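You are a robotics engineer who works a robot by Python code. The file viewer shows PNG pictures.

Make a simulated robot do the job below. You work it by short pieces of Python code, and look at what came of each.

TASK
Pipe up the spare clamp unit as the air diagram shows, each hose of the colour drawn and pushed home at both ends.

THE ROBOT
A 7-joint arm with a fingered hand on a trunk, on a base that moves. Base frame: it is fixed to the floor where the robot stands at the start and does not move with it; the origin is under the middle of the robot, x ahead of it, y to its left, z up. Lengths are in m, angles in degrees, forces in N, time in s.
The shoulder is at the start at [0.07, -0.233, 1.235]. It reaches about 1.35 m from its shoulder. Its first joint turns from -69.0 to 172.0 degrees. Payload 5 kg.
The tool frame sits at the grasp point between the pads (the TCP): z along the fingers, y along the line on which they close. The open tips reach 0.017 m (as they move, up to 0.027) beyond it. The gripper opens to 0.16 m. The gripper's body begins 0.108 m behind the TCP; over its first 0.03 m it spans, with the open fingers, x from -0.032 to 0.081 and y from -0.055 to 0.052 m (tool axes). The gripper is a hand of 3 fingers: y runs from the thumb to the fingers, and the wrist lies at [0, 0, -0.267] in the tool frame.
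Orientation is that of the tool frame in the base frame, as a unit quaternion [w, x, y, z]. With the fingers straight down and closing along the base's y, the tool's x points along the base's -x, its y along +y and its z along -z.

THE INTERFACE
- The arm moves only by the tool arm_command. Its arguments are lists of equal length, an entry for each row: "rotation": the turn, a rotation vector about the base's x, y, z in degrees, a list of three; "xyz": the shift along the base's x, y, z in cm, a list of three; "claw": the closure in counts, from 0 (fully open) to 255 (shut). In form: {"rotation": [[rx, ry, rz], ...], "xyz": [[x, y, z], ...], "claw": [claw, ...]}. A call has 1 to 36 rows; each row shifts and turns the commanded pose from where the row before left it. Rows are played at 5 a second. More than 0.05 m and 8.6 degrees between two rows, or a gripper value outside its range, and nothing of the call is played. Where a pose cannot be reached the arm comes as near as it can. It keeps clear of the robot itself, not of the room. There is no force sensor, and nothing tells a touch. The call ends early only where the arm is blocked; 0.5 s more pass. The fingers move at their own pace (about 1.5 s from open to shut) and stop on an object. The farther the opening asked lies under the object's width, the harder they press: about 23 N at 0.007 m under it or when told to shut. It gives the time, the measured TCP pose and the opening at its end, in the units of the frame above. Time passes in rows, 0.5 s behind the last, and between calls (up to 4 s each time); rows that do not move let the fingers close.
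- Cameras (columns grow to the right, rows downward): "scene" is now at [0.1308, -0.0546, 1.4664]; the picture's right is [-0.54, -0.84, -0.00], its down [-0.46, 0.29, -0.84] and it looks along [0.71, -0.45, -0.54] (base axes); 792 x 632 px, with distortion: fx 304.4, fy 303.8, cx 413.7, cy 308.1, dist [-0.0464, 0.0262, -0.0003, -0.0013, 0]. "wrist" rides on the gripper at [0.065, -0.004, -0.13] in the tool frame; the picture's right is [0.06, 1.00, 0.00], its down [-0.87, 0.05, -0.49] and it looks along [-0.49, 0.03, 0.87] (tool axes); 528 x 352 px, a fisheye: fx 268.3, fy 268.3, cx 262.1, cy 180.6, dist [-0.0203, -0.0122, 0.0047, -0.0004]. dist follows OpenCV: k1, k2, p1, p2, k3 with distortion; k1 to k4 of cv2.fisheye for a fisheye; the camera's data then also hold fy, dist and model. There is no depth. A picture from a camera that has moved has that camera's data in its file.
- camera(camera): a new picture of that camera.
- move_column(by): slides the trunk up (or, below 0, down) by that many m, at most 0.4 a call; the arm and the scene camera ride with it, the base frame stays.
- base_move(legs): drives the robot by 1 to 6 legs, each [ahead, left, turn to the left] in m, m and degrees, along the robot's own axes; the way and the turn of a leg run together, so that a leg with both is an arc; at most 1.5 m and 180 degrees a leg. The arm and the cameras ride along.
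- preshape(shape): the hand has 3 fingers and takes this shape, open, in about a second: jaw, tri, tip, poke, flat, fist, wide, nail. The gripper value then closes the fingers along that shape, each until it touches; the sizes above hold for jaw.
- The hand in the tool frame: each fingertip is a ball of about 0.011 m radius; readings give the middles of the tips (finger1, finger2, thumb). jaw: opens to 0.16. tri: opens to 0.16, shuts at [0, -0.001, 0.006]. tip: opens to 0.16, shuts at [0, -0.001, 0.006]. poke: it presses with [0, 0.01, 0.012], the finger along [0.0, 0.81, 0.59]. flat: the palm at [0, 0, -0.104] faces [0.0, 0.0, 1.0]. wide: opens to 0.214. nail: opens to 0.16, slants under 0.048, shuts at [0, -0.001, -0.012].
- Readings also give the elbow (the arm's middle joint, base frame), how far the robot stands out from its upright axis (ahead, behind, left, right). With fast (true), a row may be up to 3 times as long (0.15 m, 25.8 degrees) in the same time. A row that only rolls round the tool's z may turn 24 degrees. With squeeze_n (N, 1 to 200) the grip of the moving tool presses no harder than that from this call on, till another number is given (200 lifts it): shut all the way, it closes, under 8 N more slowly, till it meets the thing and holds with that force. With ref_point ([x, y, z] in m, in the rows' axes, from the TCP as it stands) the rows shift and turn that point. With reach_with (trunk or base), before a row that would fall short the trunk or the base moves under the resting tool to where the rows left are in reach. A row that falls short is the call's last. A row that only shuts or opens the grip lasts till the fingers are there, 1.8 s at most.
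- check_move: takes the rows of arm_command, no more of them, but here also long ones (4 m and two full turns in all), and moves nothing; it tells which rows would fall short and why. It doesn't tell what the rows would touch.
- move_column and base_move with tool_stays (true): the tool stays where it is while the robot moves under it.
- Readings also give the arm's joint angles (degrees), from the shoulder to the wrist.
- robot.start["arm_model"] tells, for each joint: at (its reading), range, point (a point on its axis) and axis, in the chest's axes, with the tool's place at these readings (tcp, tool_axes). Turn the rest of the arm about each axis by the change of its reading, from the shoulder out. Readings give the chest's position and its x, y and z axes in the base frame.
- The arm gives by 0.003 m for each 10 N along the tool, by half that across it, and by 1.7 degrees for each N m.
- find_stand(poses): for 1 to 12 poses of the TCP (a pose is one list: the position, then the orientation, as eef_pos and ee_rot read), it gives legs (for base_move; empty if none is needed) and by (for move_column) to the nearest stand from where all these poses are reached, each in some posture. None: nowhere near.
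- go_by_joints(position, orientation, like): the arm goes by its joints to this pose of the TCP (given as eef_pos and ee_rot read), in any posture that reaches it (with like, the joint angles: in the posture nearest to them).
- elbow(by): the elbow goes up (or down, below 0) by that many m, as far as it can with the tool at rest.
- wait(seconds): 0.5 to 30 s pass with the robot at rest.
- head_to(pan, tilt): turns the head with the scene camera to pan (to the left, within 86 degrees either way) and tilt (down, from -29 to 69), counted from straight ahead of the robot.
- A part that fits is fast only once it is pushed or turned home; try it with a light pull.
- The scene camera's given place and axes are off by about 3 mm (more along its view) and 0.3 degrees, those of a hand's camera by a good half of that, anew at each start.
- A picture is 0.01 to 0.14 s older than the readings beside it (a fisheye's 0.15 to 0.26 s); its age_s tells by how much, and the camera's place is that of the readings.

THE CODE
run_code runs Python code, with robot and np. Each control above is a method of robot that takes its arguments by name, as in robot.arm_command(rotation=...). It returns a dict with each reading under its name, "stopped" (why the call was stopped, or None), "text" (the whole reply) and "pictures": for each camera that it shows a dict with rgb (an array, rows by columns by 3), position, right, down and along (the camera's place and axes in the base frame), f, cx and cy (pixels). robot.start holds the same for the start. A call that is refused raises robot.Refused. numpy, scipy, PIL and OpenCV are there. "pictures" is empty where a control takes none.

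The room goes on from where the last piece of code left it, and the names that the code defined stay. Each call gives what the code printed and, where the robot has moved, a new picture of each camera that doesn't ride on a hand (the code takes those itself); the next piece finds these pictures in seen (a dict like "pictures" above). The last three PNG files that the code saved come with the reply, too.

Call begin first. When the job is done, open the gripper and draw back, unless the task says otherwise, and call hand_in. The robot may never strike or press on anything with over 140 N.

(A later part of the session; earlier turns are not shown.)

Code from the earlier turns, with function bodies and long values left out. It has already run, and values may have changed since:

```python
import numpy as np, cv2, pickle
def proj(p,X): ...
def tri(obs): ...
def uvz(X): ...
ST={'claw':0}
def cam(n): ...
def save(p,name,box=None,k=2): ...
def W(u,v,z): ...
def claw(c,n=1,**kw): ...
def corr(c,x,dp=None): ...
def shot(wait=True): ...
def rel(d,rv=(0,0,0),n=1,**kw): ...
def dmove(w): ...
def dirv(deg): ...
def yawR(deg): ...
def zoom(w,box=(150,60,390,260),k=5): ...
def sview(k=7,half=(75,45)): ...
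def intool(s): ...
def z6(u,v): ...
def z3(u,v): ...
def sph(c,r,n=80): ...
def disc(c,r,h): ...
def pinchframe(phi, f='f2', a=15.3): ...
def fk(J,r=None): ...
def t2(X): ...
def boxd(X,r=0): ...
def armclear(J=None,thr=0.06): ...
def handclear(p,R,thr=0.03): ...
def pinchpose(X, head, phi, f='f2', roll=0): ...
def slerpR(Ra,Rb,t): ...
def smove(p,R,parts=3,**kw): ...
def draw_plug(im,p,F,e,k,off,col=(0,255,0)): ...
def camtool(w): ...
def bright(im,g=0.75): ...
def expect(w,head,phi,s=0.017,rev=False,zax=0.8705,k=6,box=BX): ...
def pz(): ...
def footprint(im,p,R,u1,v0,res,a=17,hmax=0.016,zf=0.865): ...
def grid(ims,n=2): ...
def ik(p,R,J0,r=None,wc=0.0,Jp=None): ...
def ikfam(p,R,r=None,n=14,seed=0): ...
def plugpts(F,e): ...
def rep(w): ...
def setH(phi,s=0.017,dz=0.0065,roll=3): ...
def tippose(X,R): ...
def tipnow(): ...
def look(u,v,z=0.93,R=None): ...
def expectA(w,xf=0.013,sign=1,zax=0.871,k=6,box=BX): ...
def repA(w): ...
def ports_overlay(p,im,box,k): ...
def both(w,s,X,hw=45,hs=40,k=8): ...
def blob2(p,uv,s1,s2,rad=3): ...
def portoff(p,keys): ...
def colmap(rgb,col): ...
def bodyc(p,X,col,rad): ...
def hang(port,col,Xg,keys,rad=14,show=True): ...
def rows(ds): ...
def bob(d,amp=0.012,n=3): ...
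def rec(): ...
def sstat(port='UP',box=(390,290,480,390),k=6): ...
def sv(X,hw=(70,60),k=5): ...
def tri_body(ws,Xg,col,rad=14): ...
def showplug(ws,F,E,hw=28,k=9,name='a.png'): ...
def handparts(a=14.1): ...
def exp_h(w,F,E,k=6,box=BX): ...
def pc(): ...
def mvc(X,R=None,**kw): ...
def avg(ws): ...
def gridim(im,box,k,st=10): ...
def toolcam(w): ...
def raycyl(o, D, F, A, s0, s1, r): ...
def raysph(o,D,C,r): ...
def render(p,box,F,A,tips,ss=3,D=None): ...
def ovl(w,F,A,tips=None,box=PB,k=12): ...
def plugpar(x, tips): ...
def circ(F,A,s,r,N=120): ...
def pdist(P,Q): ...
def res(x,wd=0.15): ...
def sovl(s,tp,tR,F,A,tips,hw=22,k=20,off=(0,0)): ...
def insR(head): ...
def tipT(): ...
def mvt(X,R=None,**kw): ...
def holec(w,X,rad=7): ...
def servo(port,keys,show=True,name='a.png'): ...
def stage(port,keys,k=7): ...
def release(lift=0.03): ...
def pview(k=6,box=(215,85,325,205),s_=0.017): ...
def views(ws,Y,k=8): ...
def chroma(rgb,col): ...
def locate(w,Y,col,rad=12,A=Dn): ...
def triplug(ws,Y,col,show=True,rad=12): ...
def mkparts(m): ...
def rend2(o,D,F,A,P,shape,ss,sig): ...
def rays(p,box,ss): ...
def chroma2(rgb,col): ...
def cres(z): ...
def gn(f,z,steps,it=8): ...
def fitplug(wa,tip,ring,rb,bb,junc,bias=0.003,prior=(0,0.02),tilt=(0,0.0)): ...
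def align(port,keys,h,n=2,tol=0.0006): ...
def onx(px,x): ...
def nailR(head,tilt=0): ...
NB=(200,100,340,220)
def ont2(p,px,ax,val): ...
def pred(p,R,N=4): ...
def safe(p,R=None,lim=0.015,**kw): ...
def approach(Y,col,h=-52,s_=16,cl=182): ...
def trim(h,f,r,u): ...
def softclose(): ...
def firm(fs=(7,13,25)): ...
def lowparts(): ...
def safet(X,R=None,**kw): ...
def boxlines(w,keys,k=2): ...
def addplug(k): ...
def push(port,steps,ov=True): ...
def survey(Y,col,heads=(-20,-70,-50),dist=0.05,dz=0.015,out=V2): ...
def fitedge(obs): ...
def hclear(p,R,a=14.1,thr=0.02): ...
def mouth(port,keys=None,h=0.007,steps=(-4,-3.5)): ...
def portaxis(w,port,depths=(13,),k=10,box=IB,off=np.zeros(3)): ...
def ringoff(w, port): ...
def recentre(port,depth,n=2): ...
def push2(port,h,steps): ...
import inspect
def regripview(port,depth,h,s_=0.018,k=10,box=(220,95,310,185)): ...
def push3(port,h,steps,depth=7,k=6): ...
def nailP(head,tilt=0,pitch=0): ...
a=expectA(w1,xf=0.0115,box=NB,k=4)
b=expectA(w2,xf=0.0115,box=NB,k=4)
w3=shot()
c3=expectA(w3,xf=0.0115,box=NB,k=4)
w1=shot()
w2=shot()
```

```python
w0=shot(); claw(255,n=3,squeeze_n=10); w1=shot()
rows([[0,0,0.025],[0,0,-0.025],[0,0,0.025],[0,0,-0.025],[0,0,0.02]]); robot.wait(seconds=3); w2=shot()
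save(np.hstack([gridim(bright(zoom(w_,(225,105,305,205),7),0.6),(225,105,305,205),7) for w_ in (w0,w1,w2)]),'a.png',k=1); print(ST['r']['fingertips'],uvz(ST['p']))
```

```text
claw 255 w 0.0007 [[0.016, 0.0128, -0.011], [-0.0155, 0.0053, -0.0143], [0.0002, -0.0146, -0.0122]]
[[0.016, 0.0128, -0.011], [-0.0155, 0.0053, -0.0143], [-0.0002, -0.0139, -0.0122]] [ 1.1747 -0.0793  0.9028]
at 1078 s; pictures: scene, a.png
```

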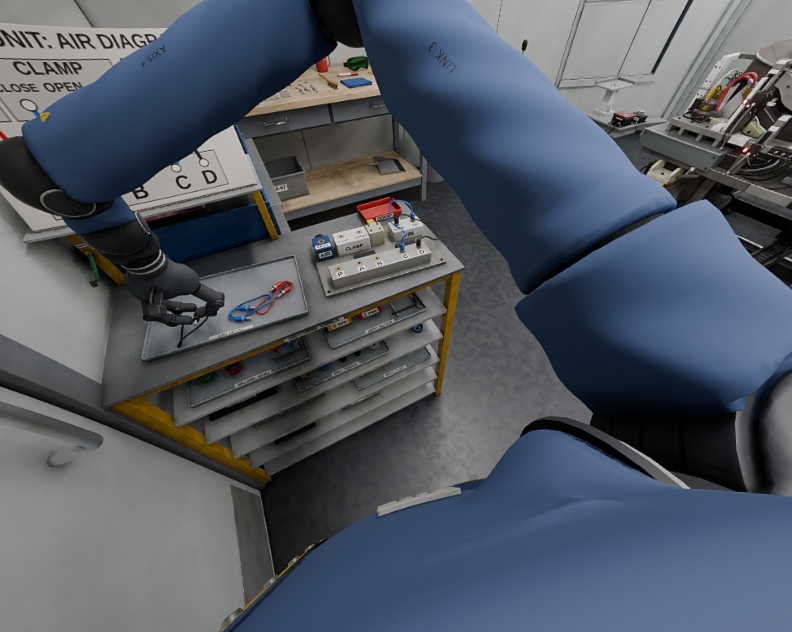

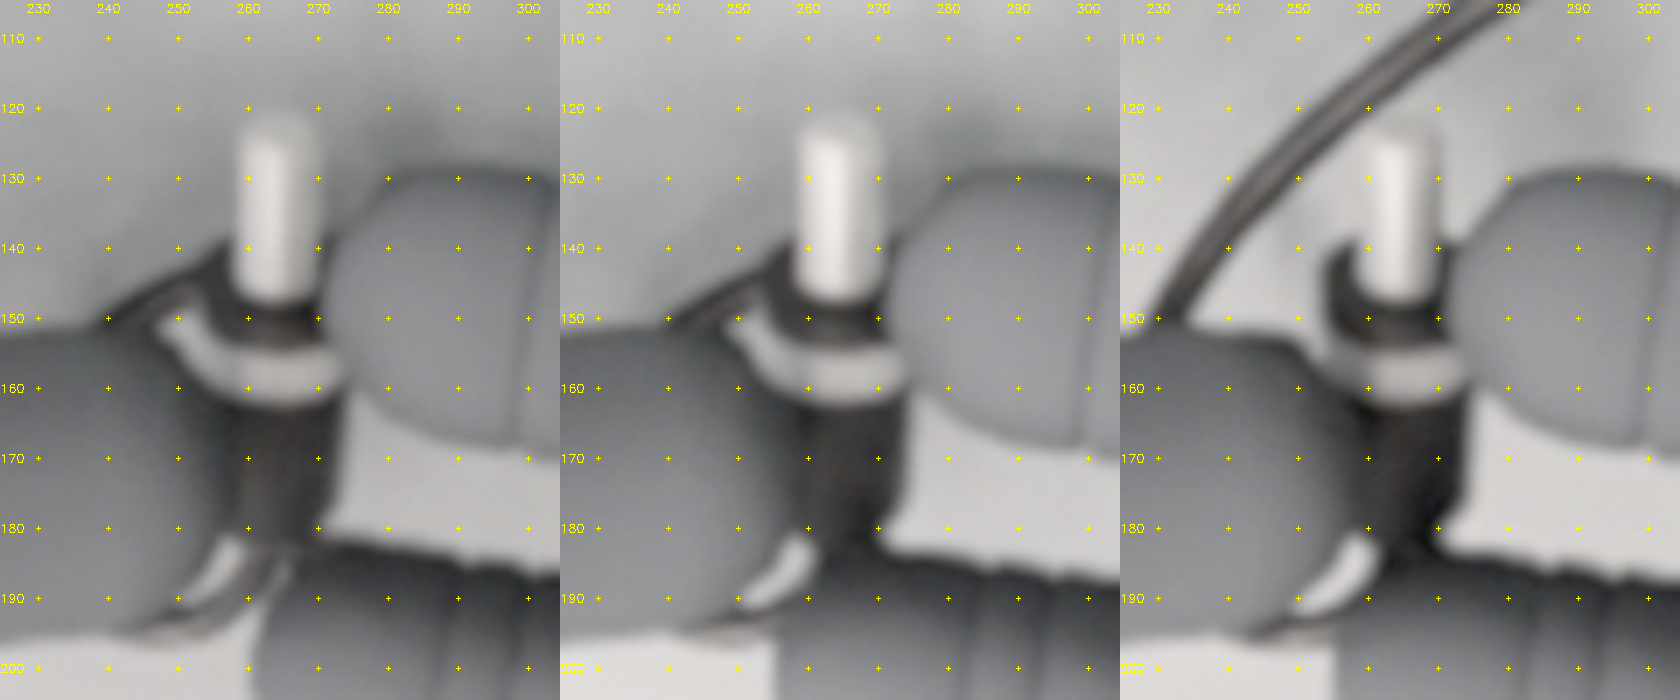

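```python
safe(W(1.175,-0.135,0.885),nailP(81,0,0),step=0.01,astep=2); w1=shot()
save(w1['rgb'],'a.png',k=2)
```

```text
pred {'h_table': 0.005} [ 109.   -6. -117.   79.  -64.   24.   97.]
at [ 1.0423 -0.5567  0.887 ] err mm [-1.5 -0.5  2. ] deg 0.4 w 0.0006 J [108.8, -6.5, -117.1, 79.4, -64.2, 23.0, 97.1]
at 1081 s; pictures: scene, a.png
```

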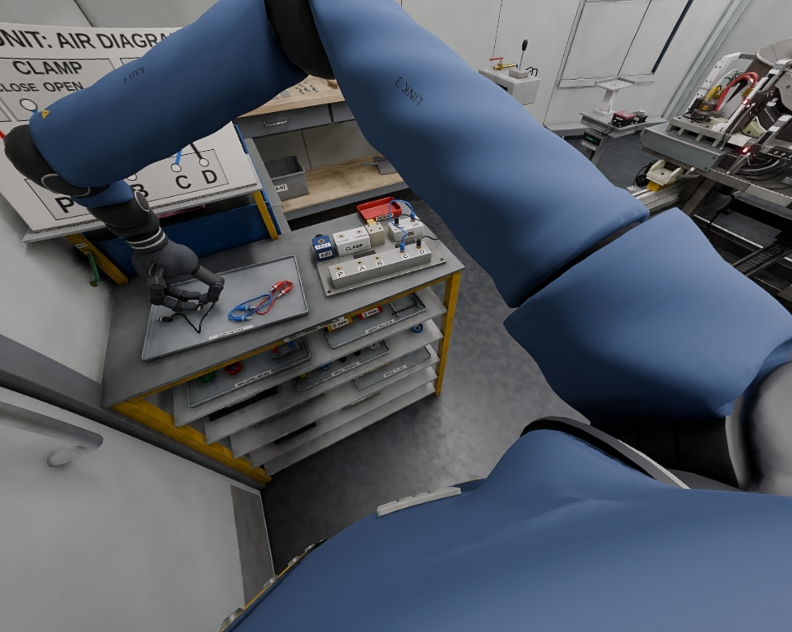

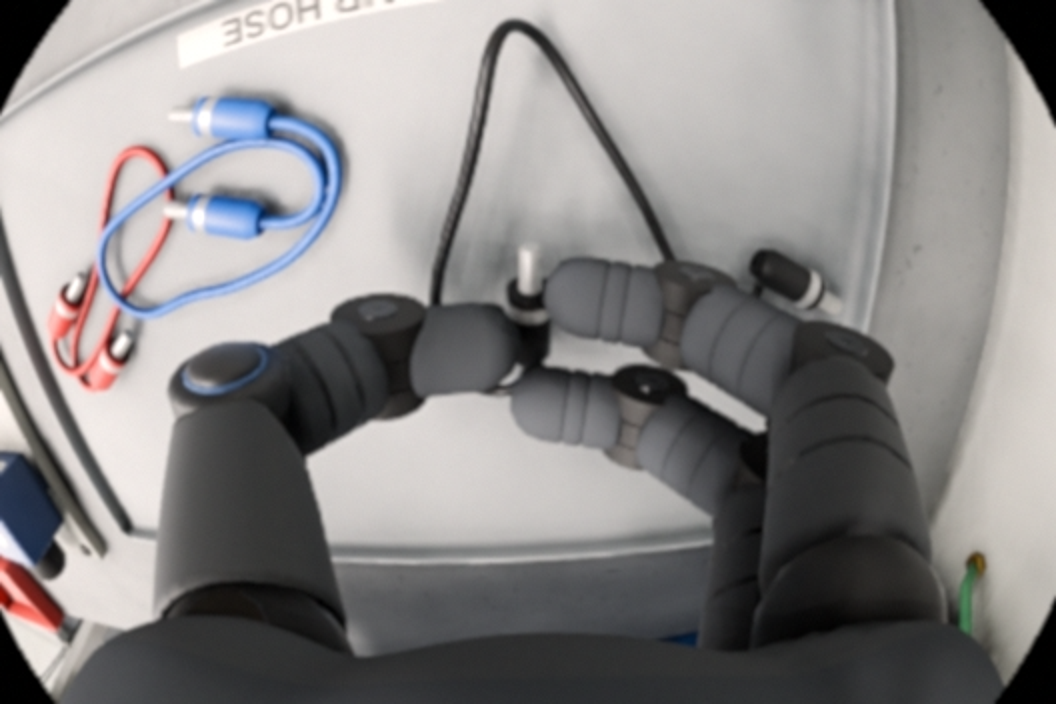

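```python
rel([0,0,0.8725-ST['p'][2]],n=4); claw(226,n=2); w=shot()
rel([0,0,0.015],n=2); w2=shot()
save(np.hstack([expectA(w,xf=0.0115,box=NB),expectA(w2,xf=0.0115,box=NB)]),'a.png',k=1)
```

```text
claw 226 w 0.019 [[0.0159, 0.02, -0.012], [-0.015, 0.0195, -0.0114], [0.0001, -0.0216, -0.0134]]
tcp over [ 1.1753 -0.1358  0.8695]
tcp over [ 1.1743 -0.1365  0.8861]
at 1085 s; pictures: scene, a.png
```

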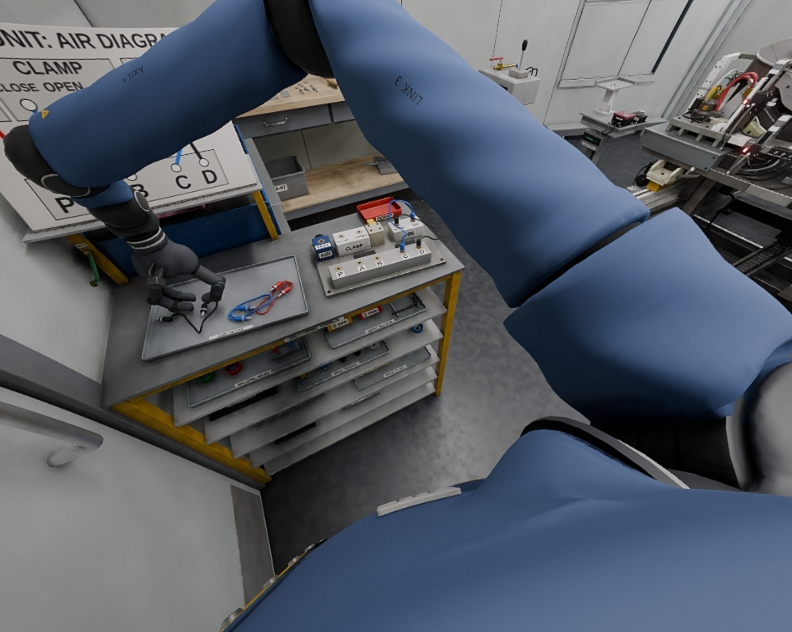

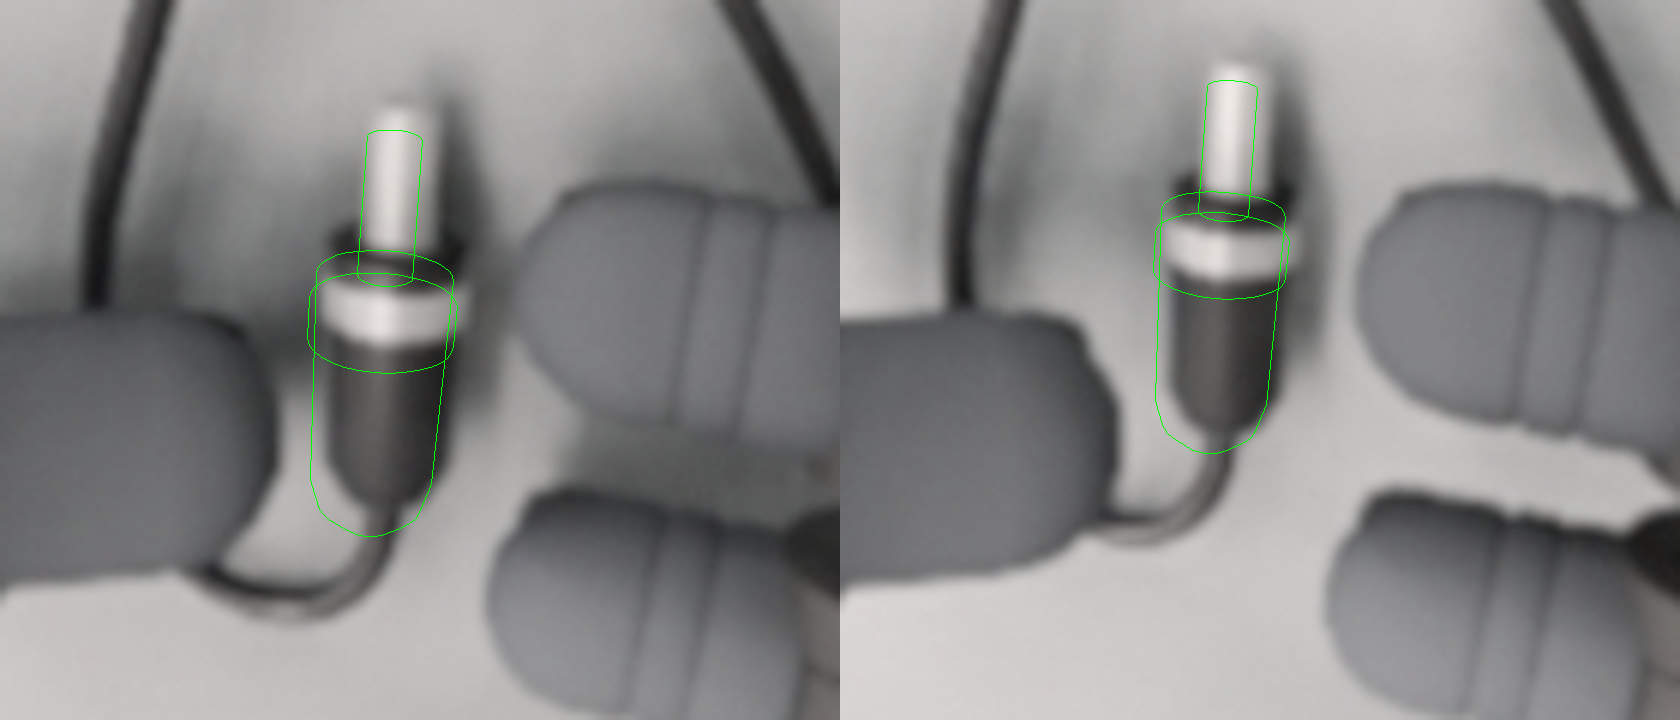

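```python
def nailpick(head,dx=0,dy=0,z=0.864):
    rel(dirv(head)*dx/1e3+dirv(head-90)*dy/1e3+[0,0,0.875-ST['p'][2]],n=3); w0=shot()
    rel([0,0,z-camtool(w0)[0][2]],n=3); w1=shot(); a=expectA(w1,xf=0.0115,box=NB,k=4)
    claw(255,n=2,squeeze_n=5); w2=shot(); b=expectA(w2,xf=0.0115,box=NB,k=4)
    rel([0,0,0.024],n=3); claw(255,n=2,squeeze_n=10); w3=shot(); c3=bright(zoom(w3,NB,4))
    save(np.hstack([a,b,c3]),'a.png',k=1)
nailpick(81,2.8,0.6)
```

```text
tcp over [ 1.1745 -0.134   0.8636]
claw 255 w 0.0066 [[0.015, 0.013, -0.0125], [-0.0156, 0.0119, -0.0119], [0.0004, -0.0153, -0.0129]]
tcp over [ 1.1745 -0.134   0.8634]
claw 255 w 0.0046 [[0.015, 0.0124, -0.0127], [-0.0156, 0.0119, -0.0119], [0.0003, -0.0141, -0.0125]]
at 1092 s; pictures: scene, a.png
```

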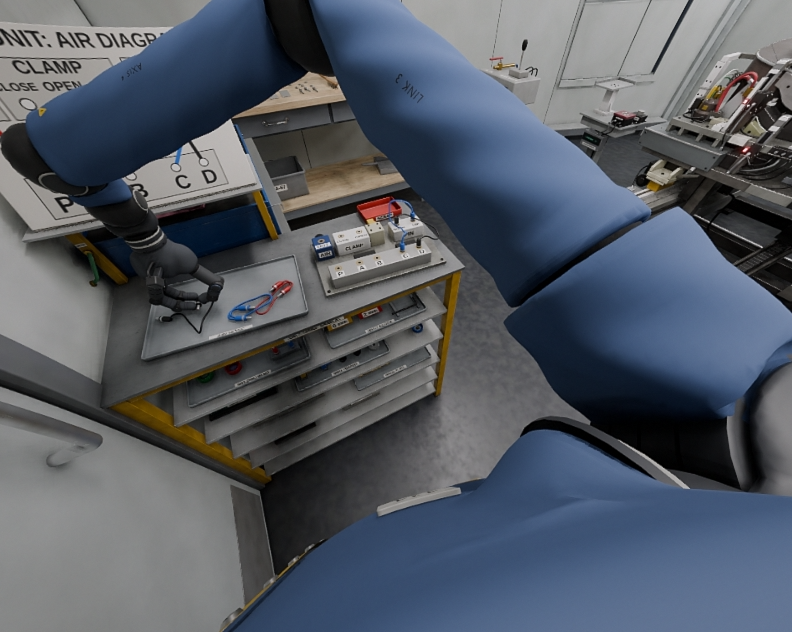

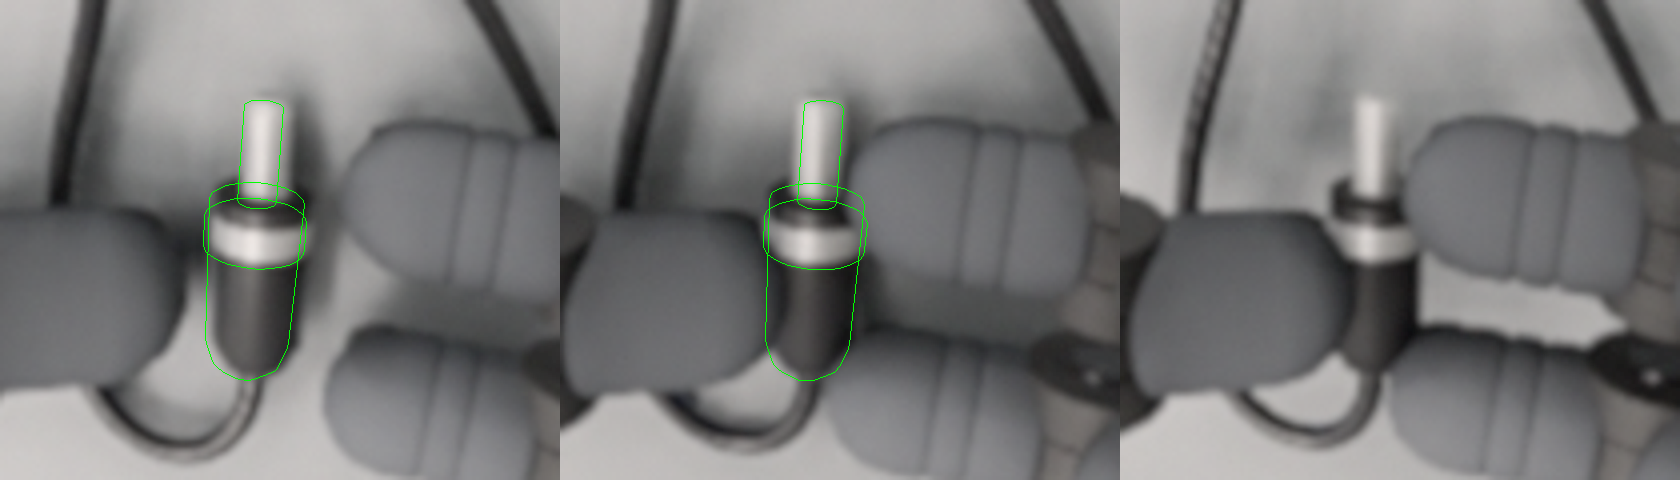

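```python
Rc=yawR(-5)
safe(W(1.19,-0.09,1.0),Rc,step=0.02)
safe(W(1.17,-0.02,1.08),Rc,step=0.02)
for P in [(1.16,0.02,1.14),(1.15,0.03,1.17),(1.14,0.04,1.19),(1.11,0.015,1.17),(1.09,0.045,1.21)]: print(P,pred(W(*P),Rc))
w=shot(); save(w['rgb'],'a.png',k=2)
```

```text
at [ 1.0744 -0.5186  0.9991] err mm [ 0.2  1.3 -0.9] deg 0.3 w 0.0046 J [116.9, -5.7, -112.0, 84.5, -67.6, 28.8, 97.1]
pred {'wshelf': 0.037} [ 123.   -1. -106.   94.  -70.   31.  103.]
at [ 1.0791 -0.4476  1.0814] err mm [-2.2 -0.2  1.4] deg 0.2 w 0.0042 J [122.7, -1.7, -105.6, 94.0, -71.2, 31.4, 102.6]
  arm near {'wshelf': 0.038}
(1.16, 0.02, 1.14) ({'wshelf': 0.033}, array([ 127.,    1., -102.,   98.,  -73.,   35.,  105.]))
(1.15, 0.03, 1.17) ({'wshelf': 0.031}, array([ 129.,    2., -100.,   99.,  -74.,   37.,  105.]))
(1.14, 0.04, 1.19) ({'wshelf': 0.03}, array([130.,   3., -99., 100., -75.,  38., 105.]))
(1.11, 0.015, 1.17) ({'wshelf': 0.024}, array([ 129.,    6., -102.,  101.,  -74.,   36.,  103.]))
(1.09, 0.045, 1.21) ({'wshelf': 0.028}, array([132.,   8., -99., 104., -76.,  39., 104.]))
Traceback (most recent call last):
  File "code206", line 5, in <module>
    w=shot(); save(w['rgb'],'a.png',k=2)
  File "code16", line 11, in shot
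    w=corr(cam('wrist'),XC); w['tp']=ST['p'].copy(); w['tR']=ST['R'].copy(); w['tips']=np.array(ST['r']['fingertips']); return w
  File "code15", line 30, in corr
    d=dict(c); R=Rc(c); pos=c['position']+R@x[:3]; R=R@Rot.from_rotvec(x[3:6]).as_matrix()
                 ~~^^^
TypeError: 'numpy.ndarray' object is not callable
at 1098 s; pictures: scene
```

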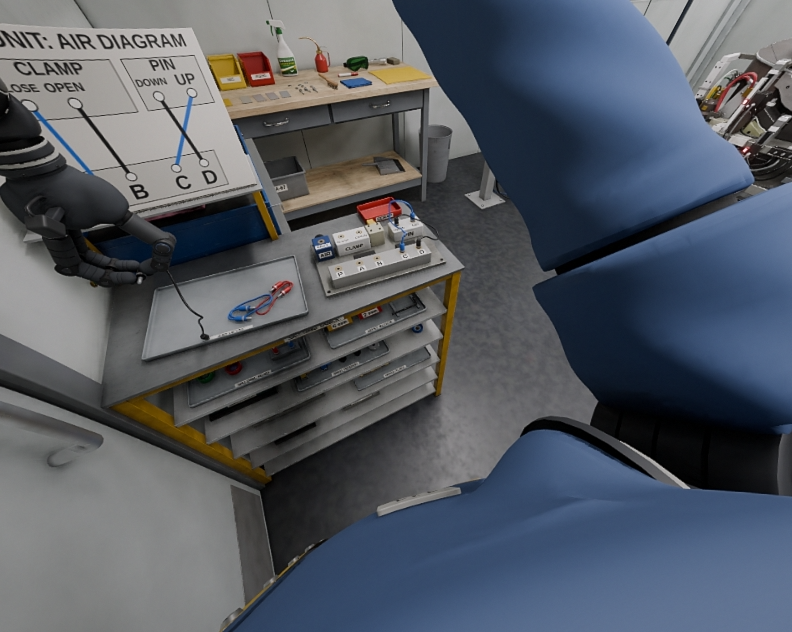

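```python
RC5=Rc.copy()
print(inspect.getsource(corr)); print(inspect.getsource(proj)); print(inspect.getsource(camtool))
import linecache
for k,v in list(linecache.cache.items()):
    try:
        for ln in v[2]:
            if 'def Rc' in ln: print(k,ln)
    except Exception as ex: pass
```

```text
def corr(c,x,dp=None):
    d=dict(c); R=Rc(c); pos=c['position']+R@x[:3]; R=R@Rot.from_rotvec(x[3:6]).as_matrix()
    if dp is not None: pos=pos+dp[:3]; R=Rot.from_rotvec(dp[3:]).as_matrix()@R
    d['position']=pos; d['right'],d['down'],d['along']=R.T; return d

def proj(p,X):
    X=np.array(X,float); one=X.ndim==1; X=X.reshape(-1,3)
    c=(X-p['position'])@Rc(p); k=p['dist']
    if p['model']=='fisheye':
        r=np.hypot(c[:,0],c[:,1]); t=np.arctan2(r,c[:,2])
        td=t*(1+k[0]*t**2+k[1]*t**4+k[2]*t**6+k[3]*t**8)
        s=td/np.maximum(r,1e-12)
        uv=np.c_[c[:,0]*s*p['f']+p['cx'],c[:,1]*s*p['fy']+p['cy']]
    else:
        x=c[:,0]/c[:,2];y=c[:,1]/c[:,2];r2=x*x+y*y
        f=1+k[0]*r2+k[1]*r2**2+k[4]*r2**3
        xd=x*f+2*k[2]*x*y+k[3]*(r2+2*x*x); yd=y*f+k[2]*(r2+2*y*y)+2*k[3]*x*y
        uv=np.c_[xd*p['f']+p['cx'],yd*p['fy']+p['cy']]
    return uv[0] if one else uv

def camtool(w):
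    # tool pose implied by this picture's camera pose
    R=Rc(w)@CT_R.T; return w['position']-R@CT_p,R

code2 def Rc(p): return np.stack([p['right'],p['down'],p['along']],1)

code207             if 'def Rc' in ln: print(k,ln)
at 1098 s; pictures: none, as the robot has not moved
```

```python
def Rc(p): return np.stack([p['right'],p['down'],p['along']],1)
for P in [(1.16,0.02,1.14),(1.15,0.03,1.17),(1.135,0.04,1.195)]: safe(W(*P),RC5,step=0.015)
w=shot(); save(w['rgb'],'a.png',k=2)
```

```text
pred {'wshelf': 0.033} [ 127.    1. -102.   98.  -73.   35.  105.]
at [ 1.0874 -0.4057  1.1388] err mm [ 0.8  0.8 -1.2] deg 0.2 w 0.0042 J [129.1, -0.4, -104.2, 98.3, -69.6, 36.5, 106.5]
pred {'wshelf': 0.034} [ 131.    2. -103.   99.  -71.   38.  106.]
at [ 1.0799 -0.3932  1.1716] err mm [-1.1  0.4  1.6] deg 0.4 w 0.0041 J [131.4, 1.3, -103.1, 99.4, -70.1, 38.5, 106.5]
  arm near {'wshelf': 0.037}
pred {'wshelf': 0.027} [ 133.    3. -103.  101.  -71.   40.  106.]
at [ 1.0706 -0.382   1.1935] err mm [-0.1 -3.2 -1.5] deg 0.2 w 0.0041 J [135.4, 2.2, -105.0, 100.6, -67.7, 42.0, 107.0]
  arm near {'wshelf': 0.029}
at 1105 s; pictures: scene, a.png
```

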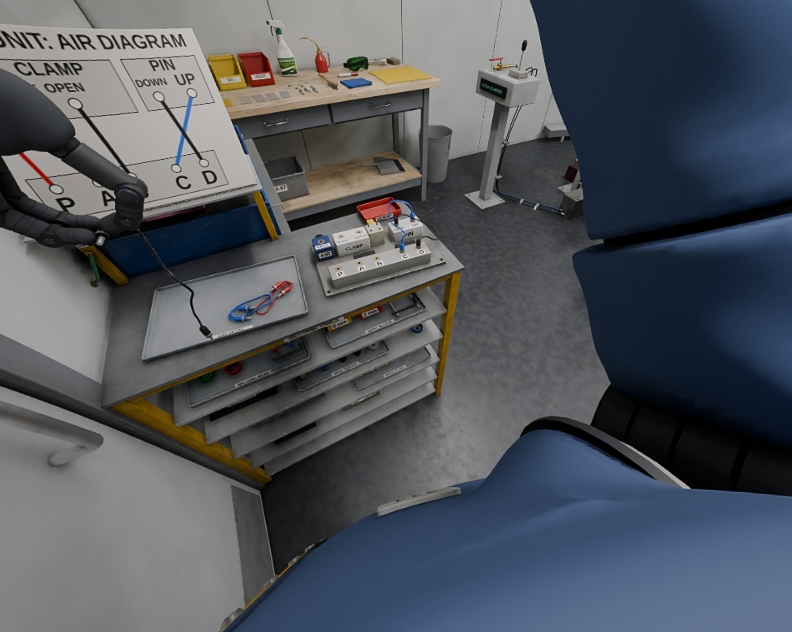

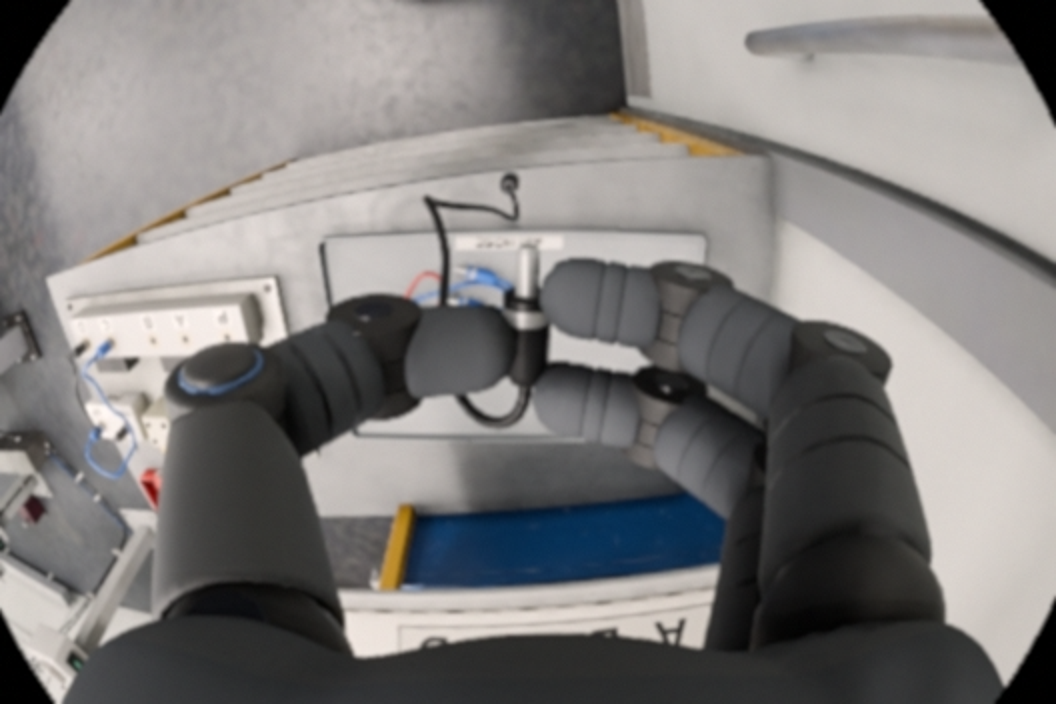

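```python
for P in [(1.09,0.045,1.21),(0.98,0.03,1.23),(0.81,-0.10,1.23)]: safe(W(*P),RC5,step=0.015)
robot.wait(seconds=2)
w=shot(); s=cam('scene'); save(w['rgb'],'a.png',k=2)
save(gridim(zoom(s,(280,60,440,300),4),(280,60,440,300),4),'b.png',k=1)
```

```text
pred {'wshelf': 0.025} [ 137.    7. -105.  105.  -68.   42.  106.]
at [ 1.0322 -0.3578  1.2098] err mm [ 1.6 -0.2 -0.2] deg 0.1 w 0.0041 J [137.0, 6.8, -105.0, 104.9, -68.0, 42.5, 106.6]
  arm near {'wshelf': 0.03}
pred {'wshelf': 0.035} [ 140.   17. -109.  110.  -70.   43.   99.]
at [ 0.9213 -0.3304  1.231 ] err mm [-1.5  0.9  1. ] deg 0.4 w 0.0041 J [140.1, 16.7, -108.4, 110.4, -70.1, 43.2, 99.8]
at [ 0.7182 -0.3926  1.2274] err mm [ 1.2 -2.7 -2.6] deg 0.3 w 0.0041 J [143.0, 23.3, -126.6, 101.0, -70.2, 43.9, 76.0]
at 1116 s; pictures: scene, a.png, b.png
```

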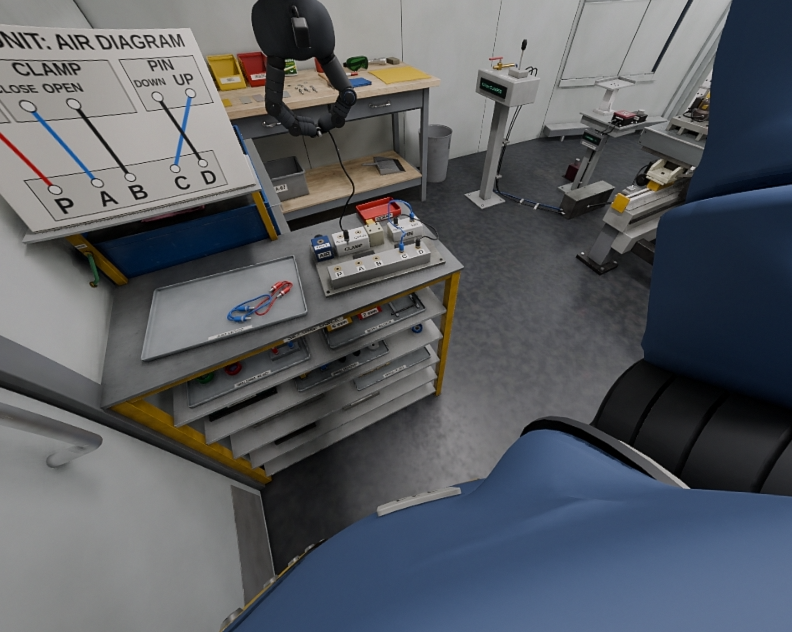

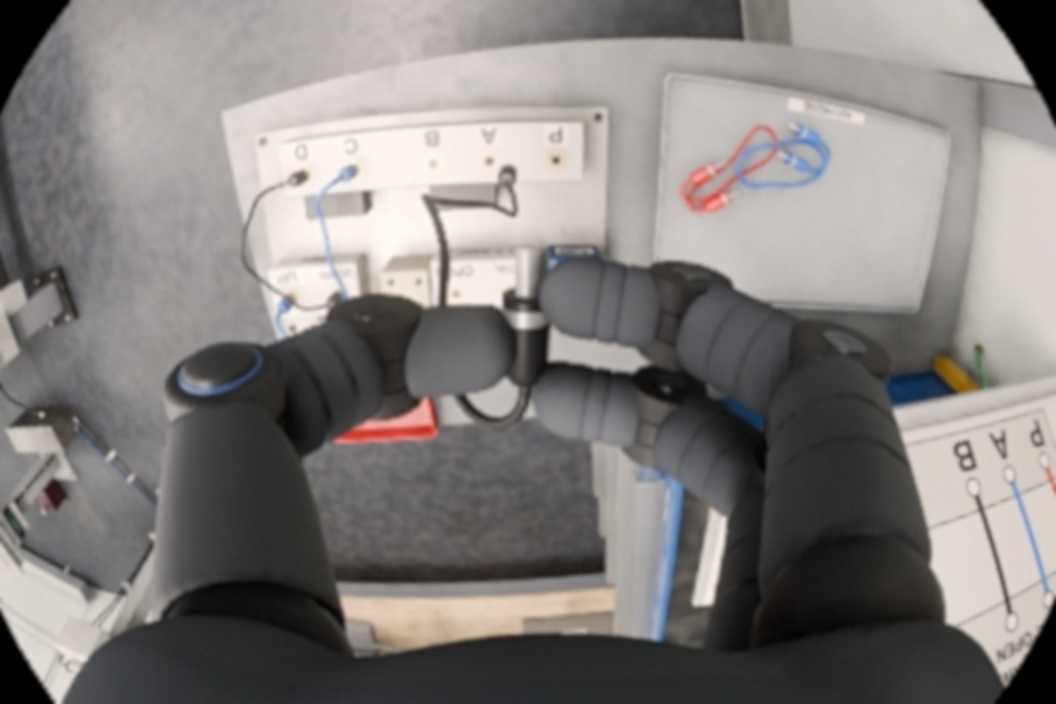

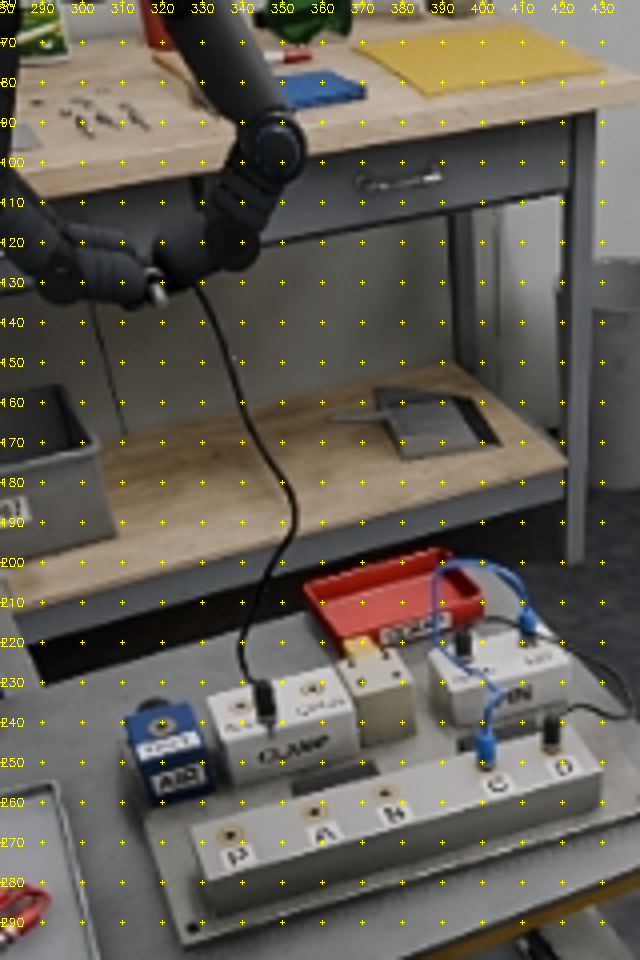

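```python
Yd,r_=tri([(w,np.array([254,87.5])),(s,np.array([345.5,234]))]); print(uvz(Yd),r_,'rel',uvz(Yd-ST['p']))
off=Yd-ST['p']
safe(W(0.805,-0.155,0.97)-off,RC5,step=0.012); robot.wait(seconds=1.5)
w=shot(); s=cam('scene'); save(w['rgb'],'a.png',k=2)
save(gridim(zoom(s,(280,100,440,300),4),(280,100,440,300),4),'b.png',k=1); print(proj(w,W(0.805,-0.155,0.97))*2,proj(s,W(0.805,-0.155,0.97)))
```

```text
[ 0.7989 -0.0923  1.0099] [array([-1. , -0.1]), array([-0.6,  0.1])] rel [-0.0131  0.0094 -0.2175]
at [ 0.7013 -0.4519  1.1864] err mm [ 0.4  0.9 -1.1] deg 0.2 w 0.0041 J [137.8, 20.0, -129.0, 93.7, -68.5, 42.6, 72.5]
[505.1492 171.9076] [338.8018 233.7999]
at 1121 s; pictures: scene, a.png, b.png
```

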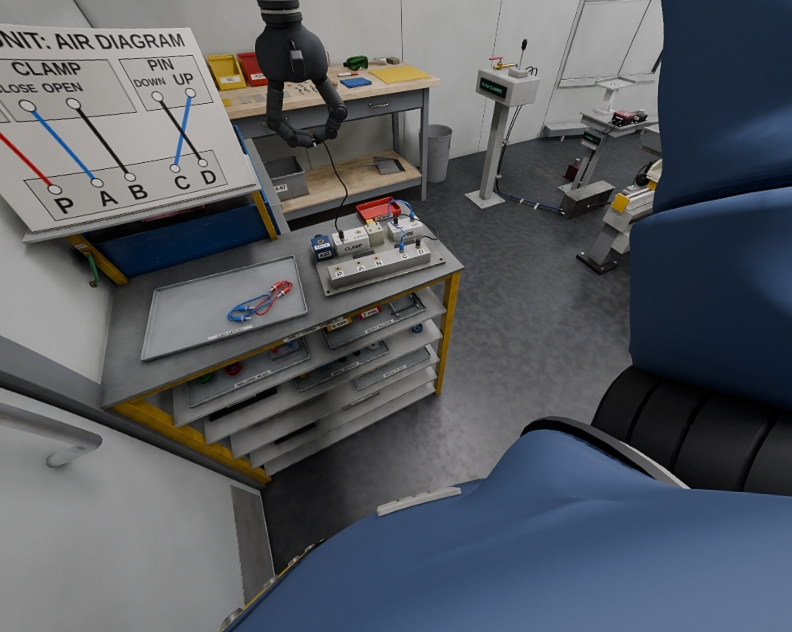

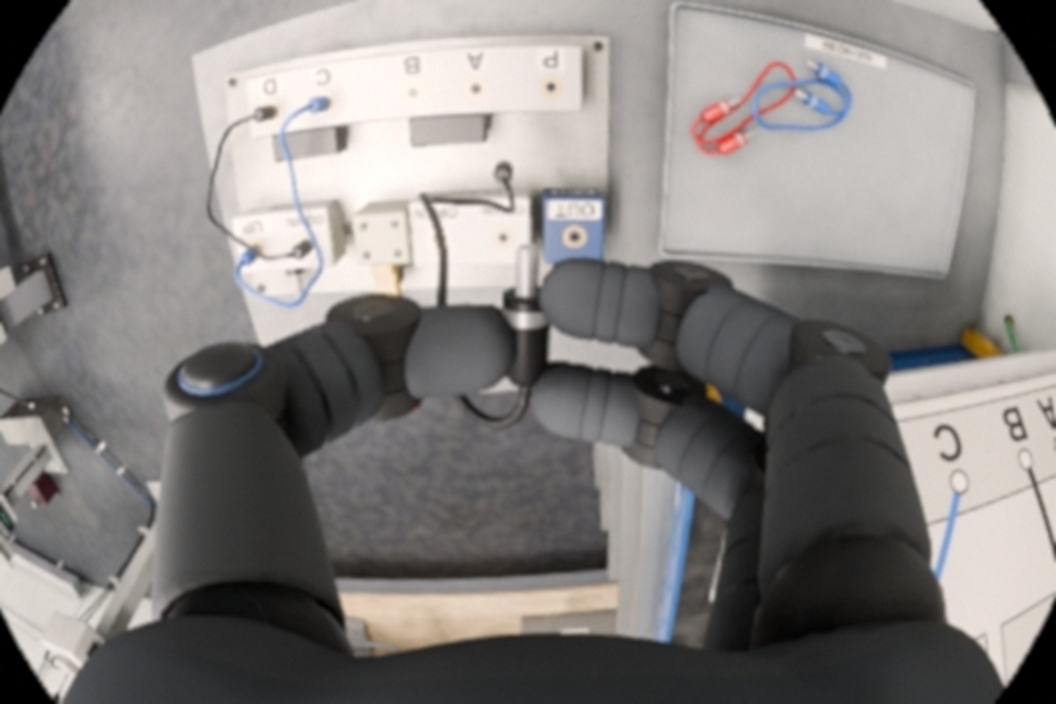

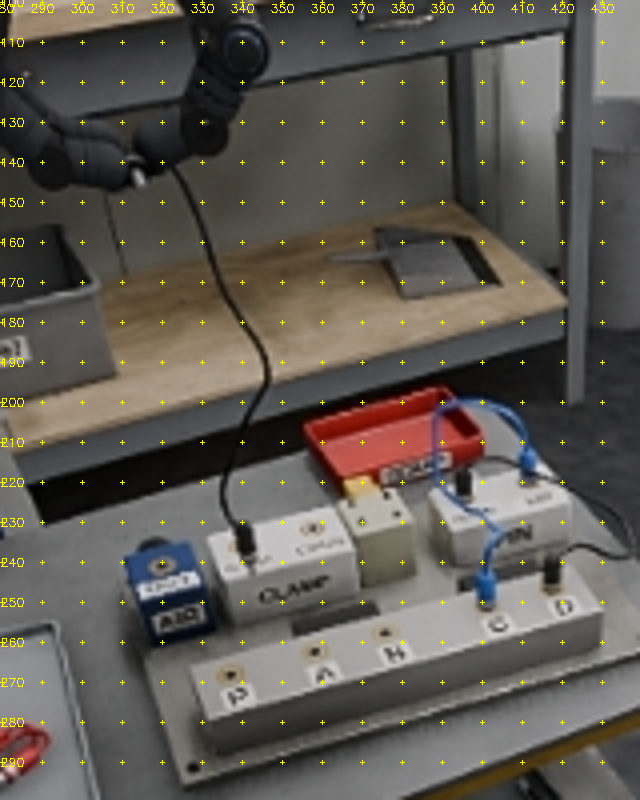

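```python
safe(W(0.812,-0.137,0.93)-off,RC5,step=0.01); robot.wait(seconds=1.5)
w=shot(); s=cam('scene'); save(np.hstack([gridim(zoom(w,(200,40,300,140),8),(200,40,300,140),8),gridim(zoom(s,(300,200,400,300),8),(300,200,400,300),8)]),'a.png',k=1)
print(proj(w,W(0.812,-0.137,0.93)),proj(s,W(0.812,-0.137,0.93)))
for u in (0.75,0.81): 
    v=[v for v in np.arange(-0.05,0.06,0.001) if t2(W(u,v,0.86))[1]>-0.057][0]; print('edge',u,v)
```

```text
at [ 0.7142 -0.4385  1.1493] err mm [0.2 0.1 1.8] deg 0.2 w 0.0041 J [136.0, 21.3, -128.0, 98.2, -66.1, 38.9, 77.0]
[253.1304  85.1906] [340.8231 251.12  ]
edge 0.75 0.0010000000000000425
edge 0.81 0.006000000000000047
at 1125 s; pictures: scene, a.png
```

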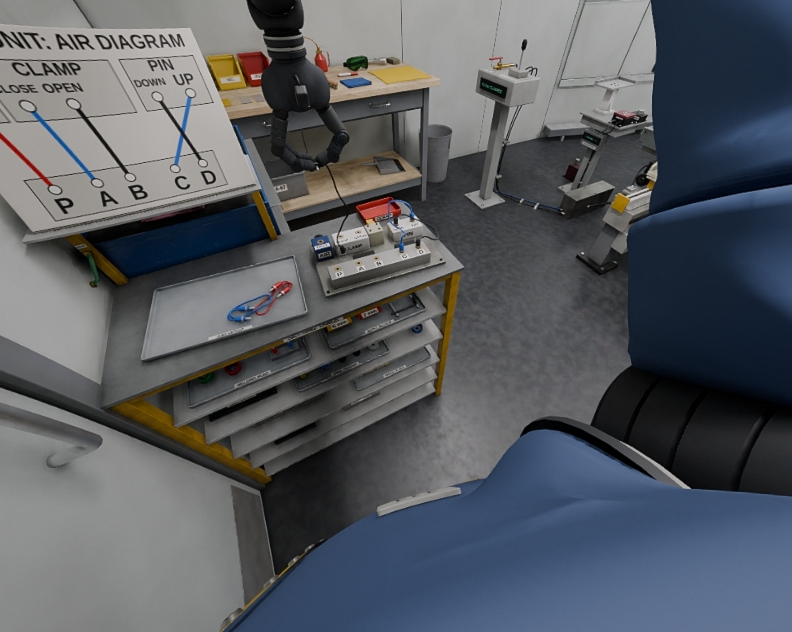

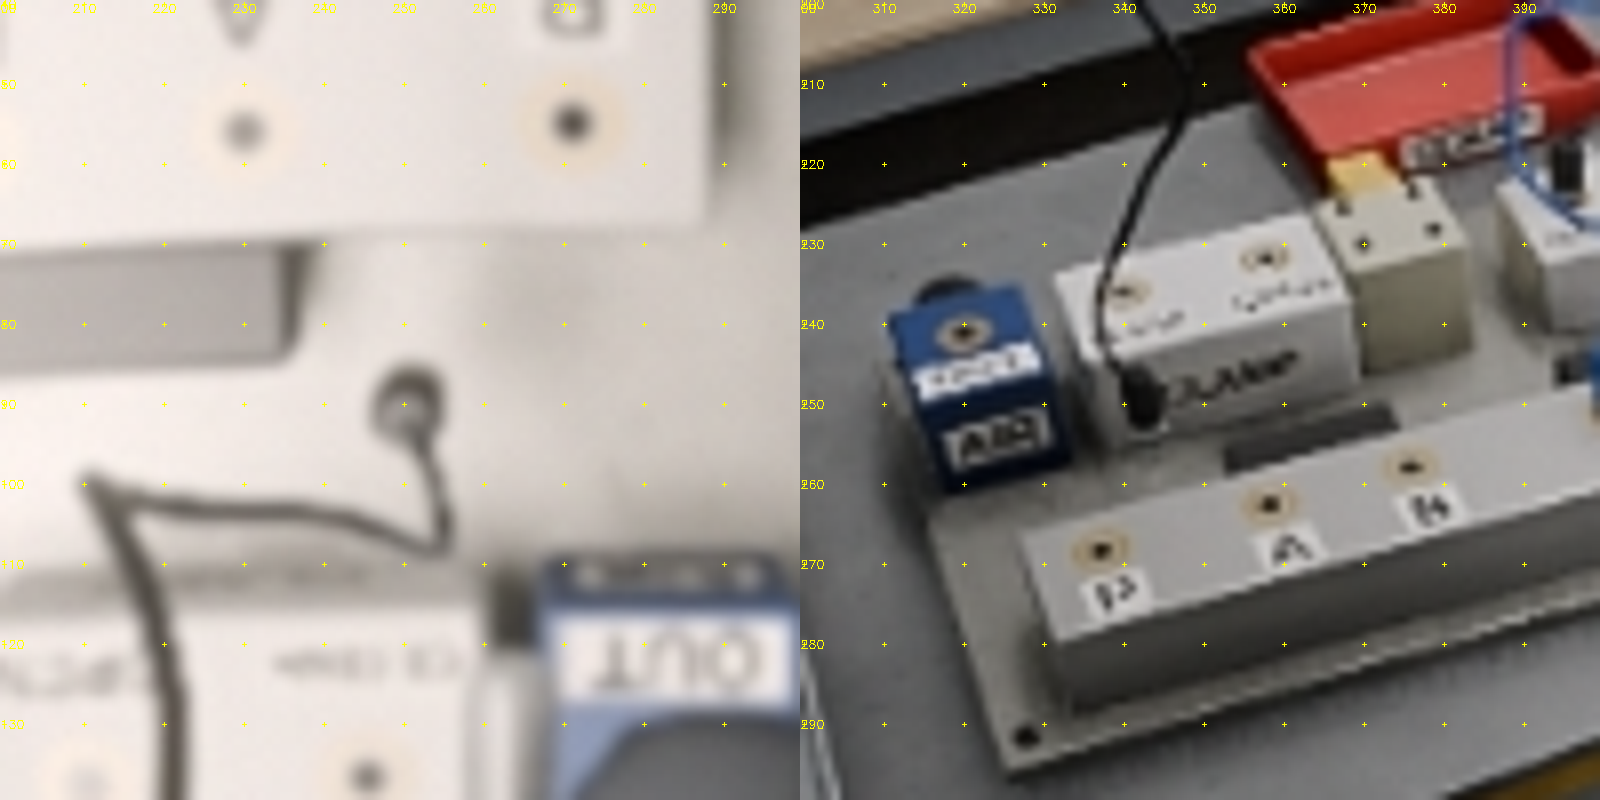

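```python
p0=uvz(ST['p'])
safe(W(p0[0],p0[1],p0[2]-0.05),RC5,step=0.01)
Re=yawR(4.4)
for P in [(0.822,-0.10,1.08),(0.822,-0.03,1.045),(0.82,0.02,0.985),(0.82,0.048,0.915)]: safe(W(*P),Re,step=0.012)
w=shot(); s=cam('scene'); save(w['rgb'],'a.png',k=2); save(zoom(s,(280,180,460,360),5),'b.png',k=1)
```

```text
at [ 0.7132 -0.4385  1.0987] err mm [-0.7 -0.1 -0.7] deg 0.2 w 0.0041 J [132.9, 21.9, -128.4, 100.2, -63.7, 34.9, 79.2]
at [ 0.7278 -0.3959  1.0799] err mm [-0.4 -1.6 -0.1] deg 0.4 w 0.0041 J [132.0, 25.5, -124.9, 107.7, -64.8, 30.7, 74.6]
at [ 0.7537 -0.3269  1.0463] err mm [-0.1  2.3  1.3] deg 0.5 w 0.0041 J [131.3, 28.5, -123.2, 118.1, -63.6, 26.4, 81.8]
at [ 0.7692 -0.2841  0.9838] err mm [-1.1 -2.2 -1.2] deg 0.4 w 0.0041 J [127.6, 29.8, -123.2, 125.7, -61.3, 18.6, 87.9]
at [ 0.7823 -0.2554  0.9164] err mm [1.8 0.5 1.4] deg 0.5 w 0.0041 J [122.4, 28.5, -125.3, 129.0, -58.9, 10.9, 91.8]
at 1134 s; pictures: scene, a.png, b.png
```

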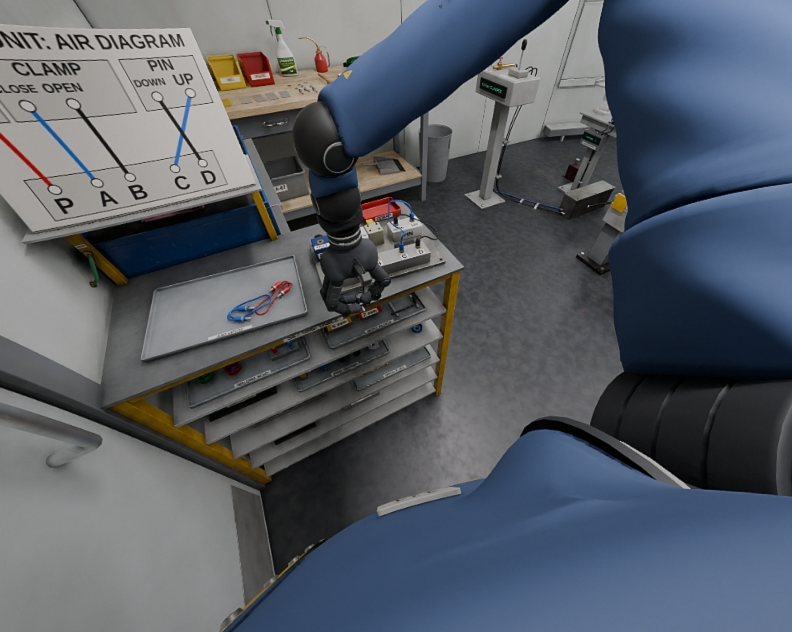

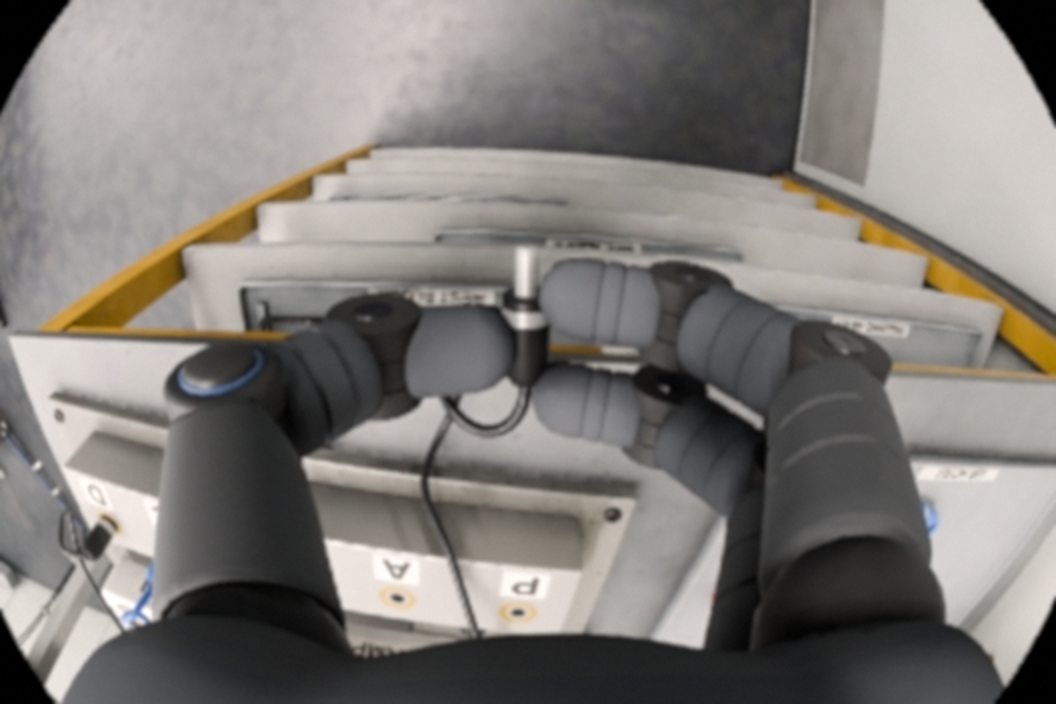

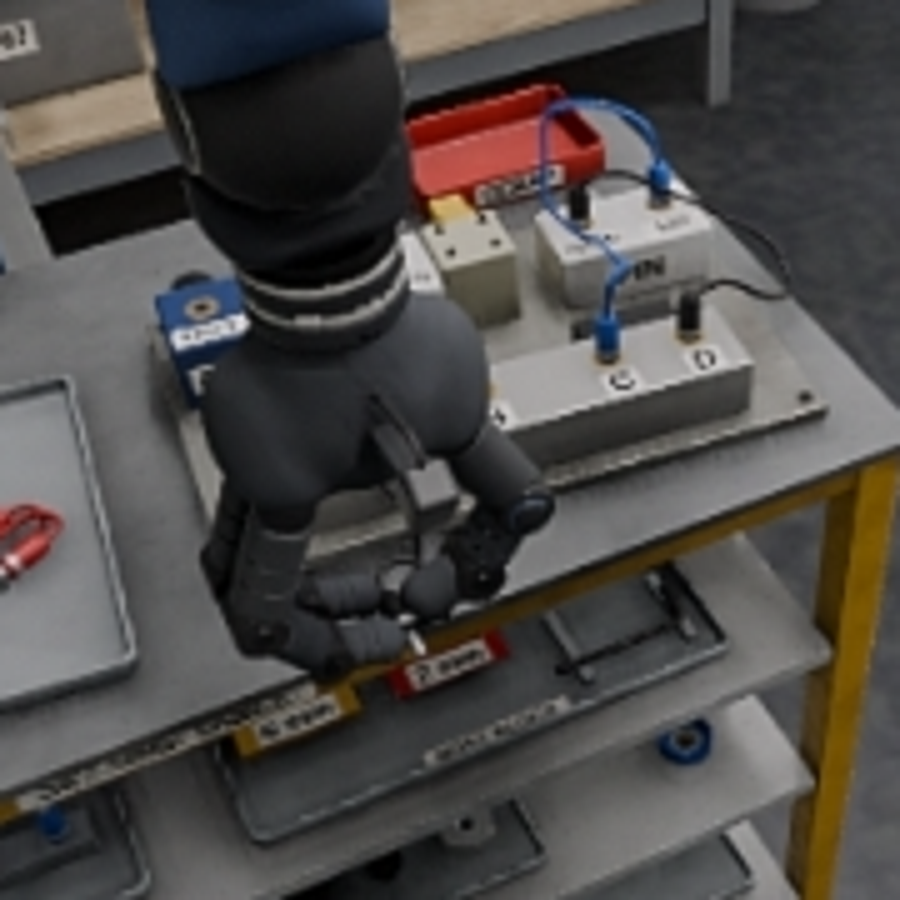

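```python
safe(W(0.815,0.053,0.86),Re,step=0.01); w1=shot()
safe(W(0.815,0.053,0.825),Re,step=0.008); w2=shot()
save(w1['rgb'],'a.png',k=2); save(w2['rgb'],'b.png',k=2)
```

```text
at [ 0.7774 -0.2483  0.8579] err mm [-0.3  1.1 -2.1] deg 0.4 w 0.0042 J [117.6, 28.4, -127.6, 129.1, -57.2, 4.2, 90.7]
at [ 0.7787 -0.2498  0.825 ] err mm [ 1.  -0.4  0. ] deg 0.4 w 0.0029 J [112.2, 28.7, -125.9, 127.5, -59.5, 1.1, 89.6]
at 1138 s; pictures: scene, a.png, b.png
```

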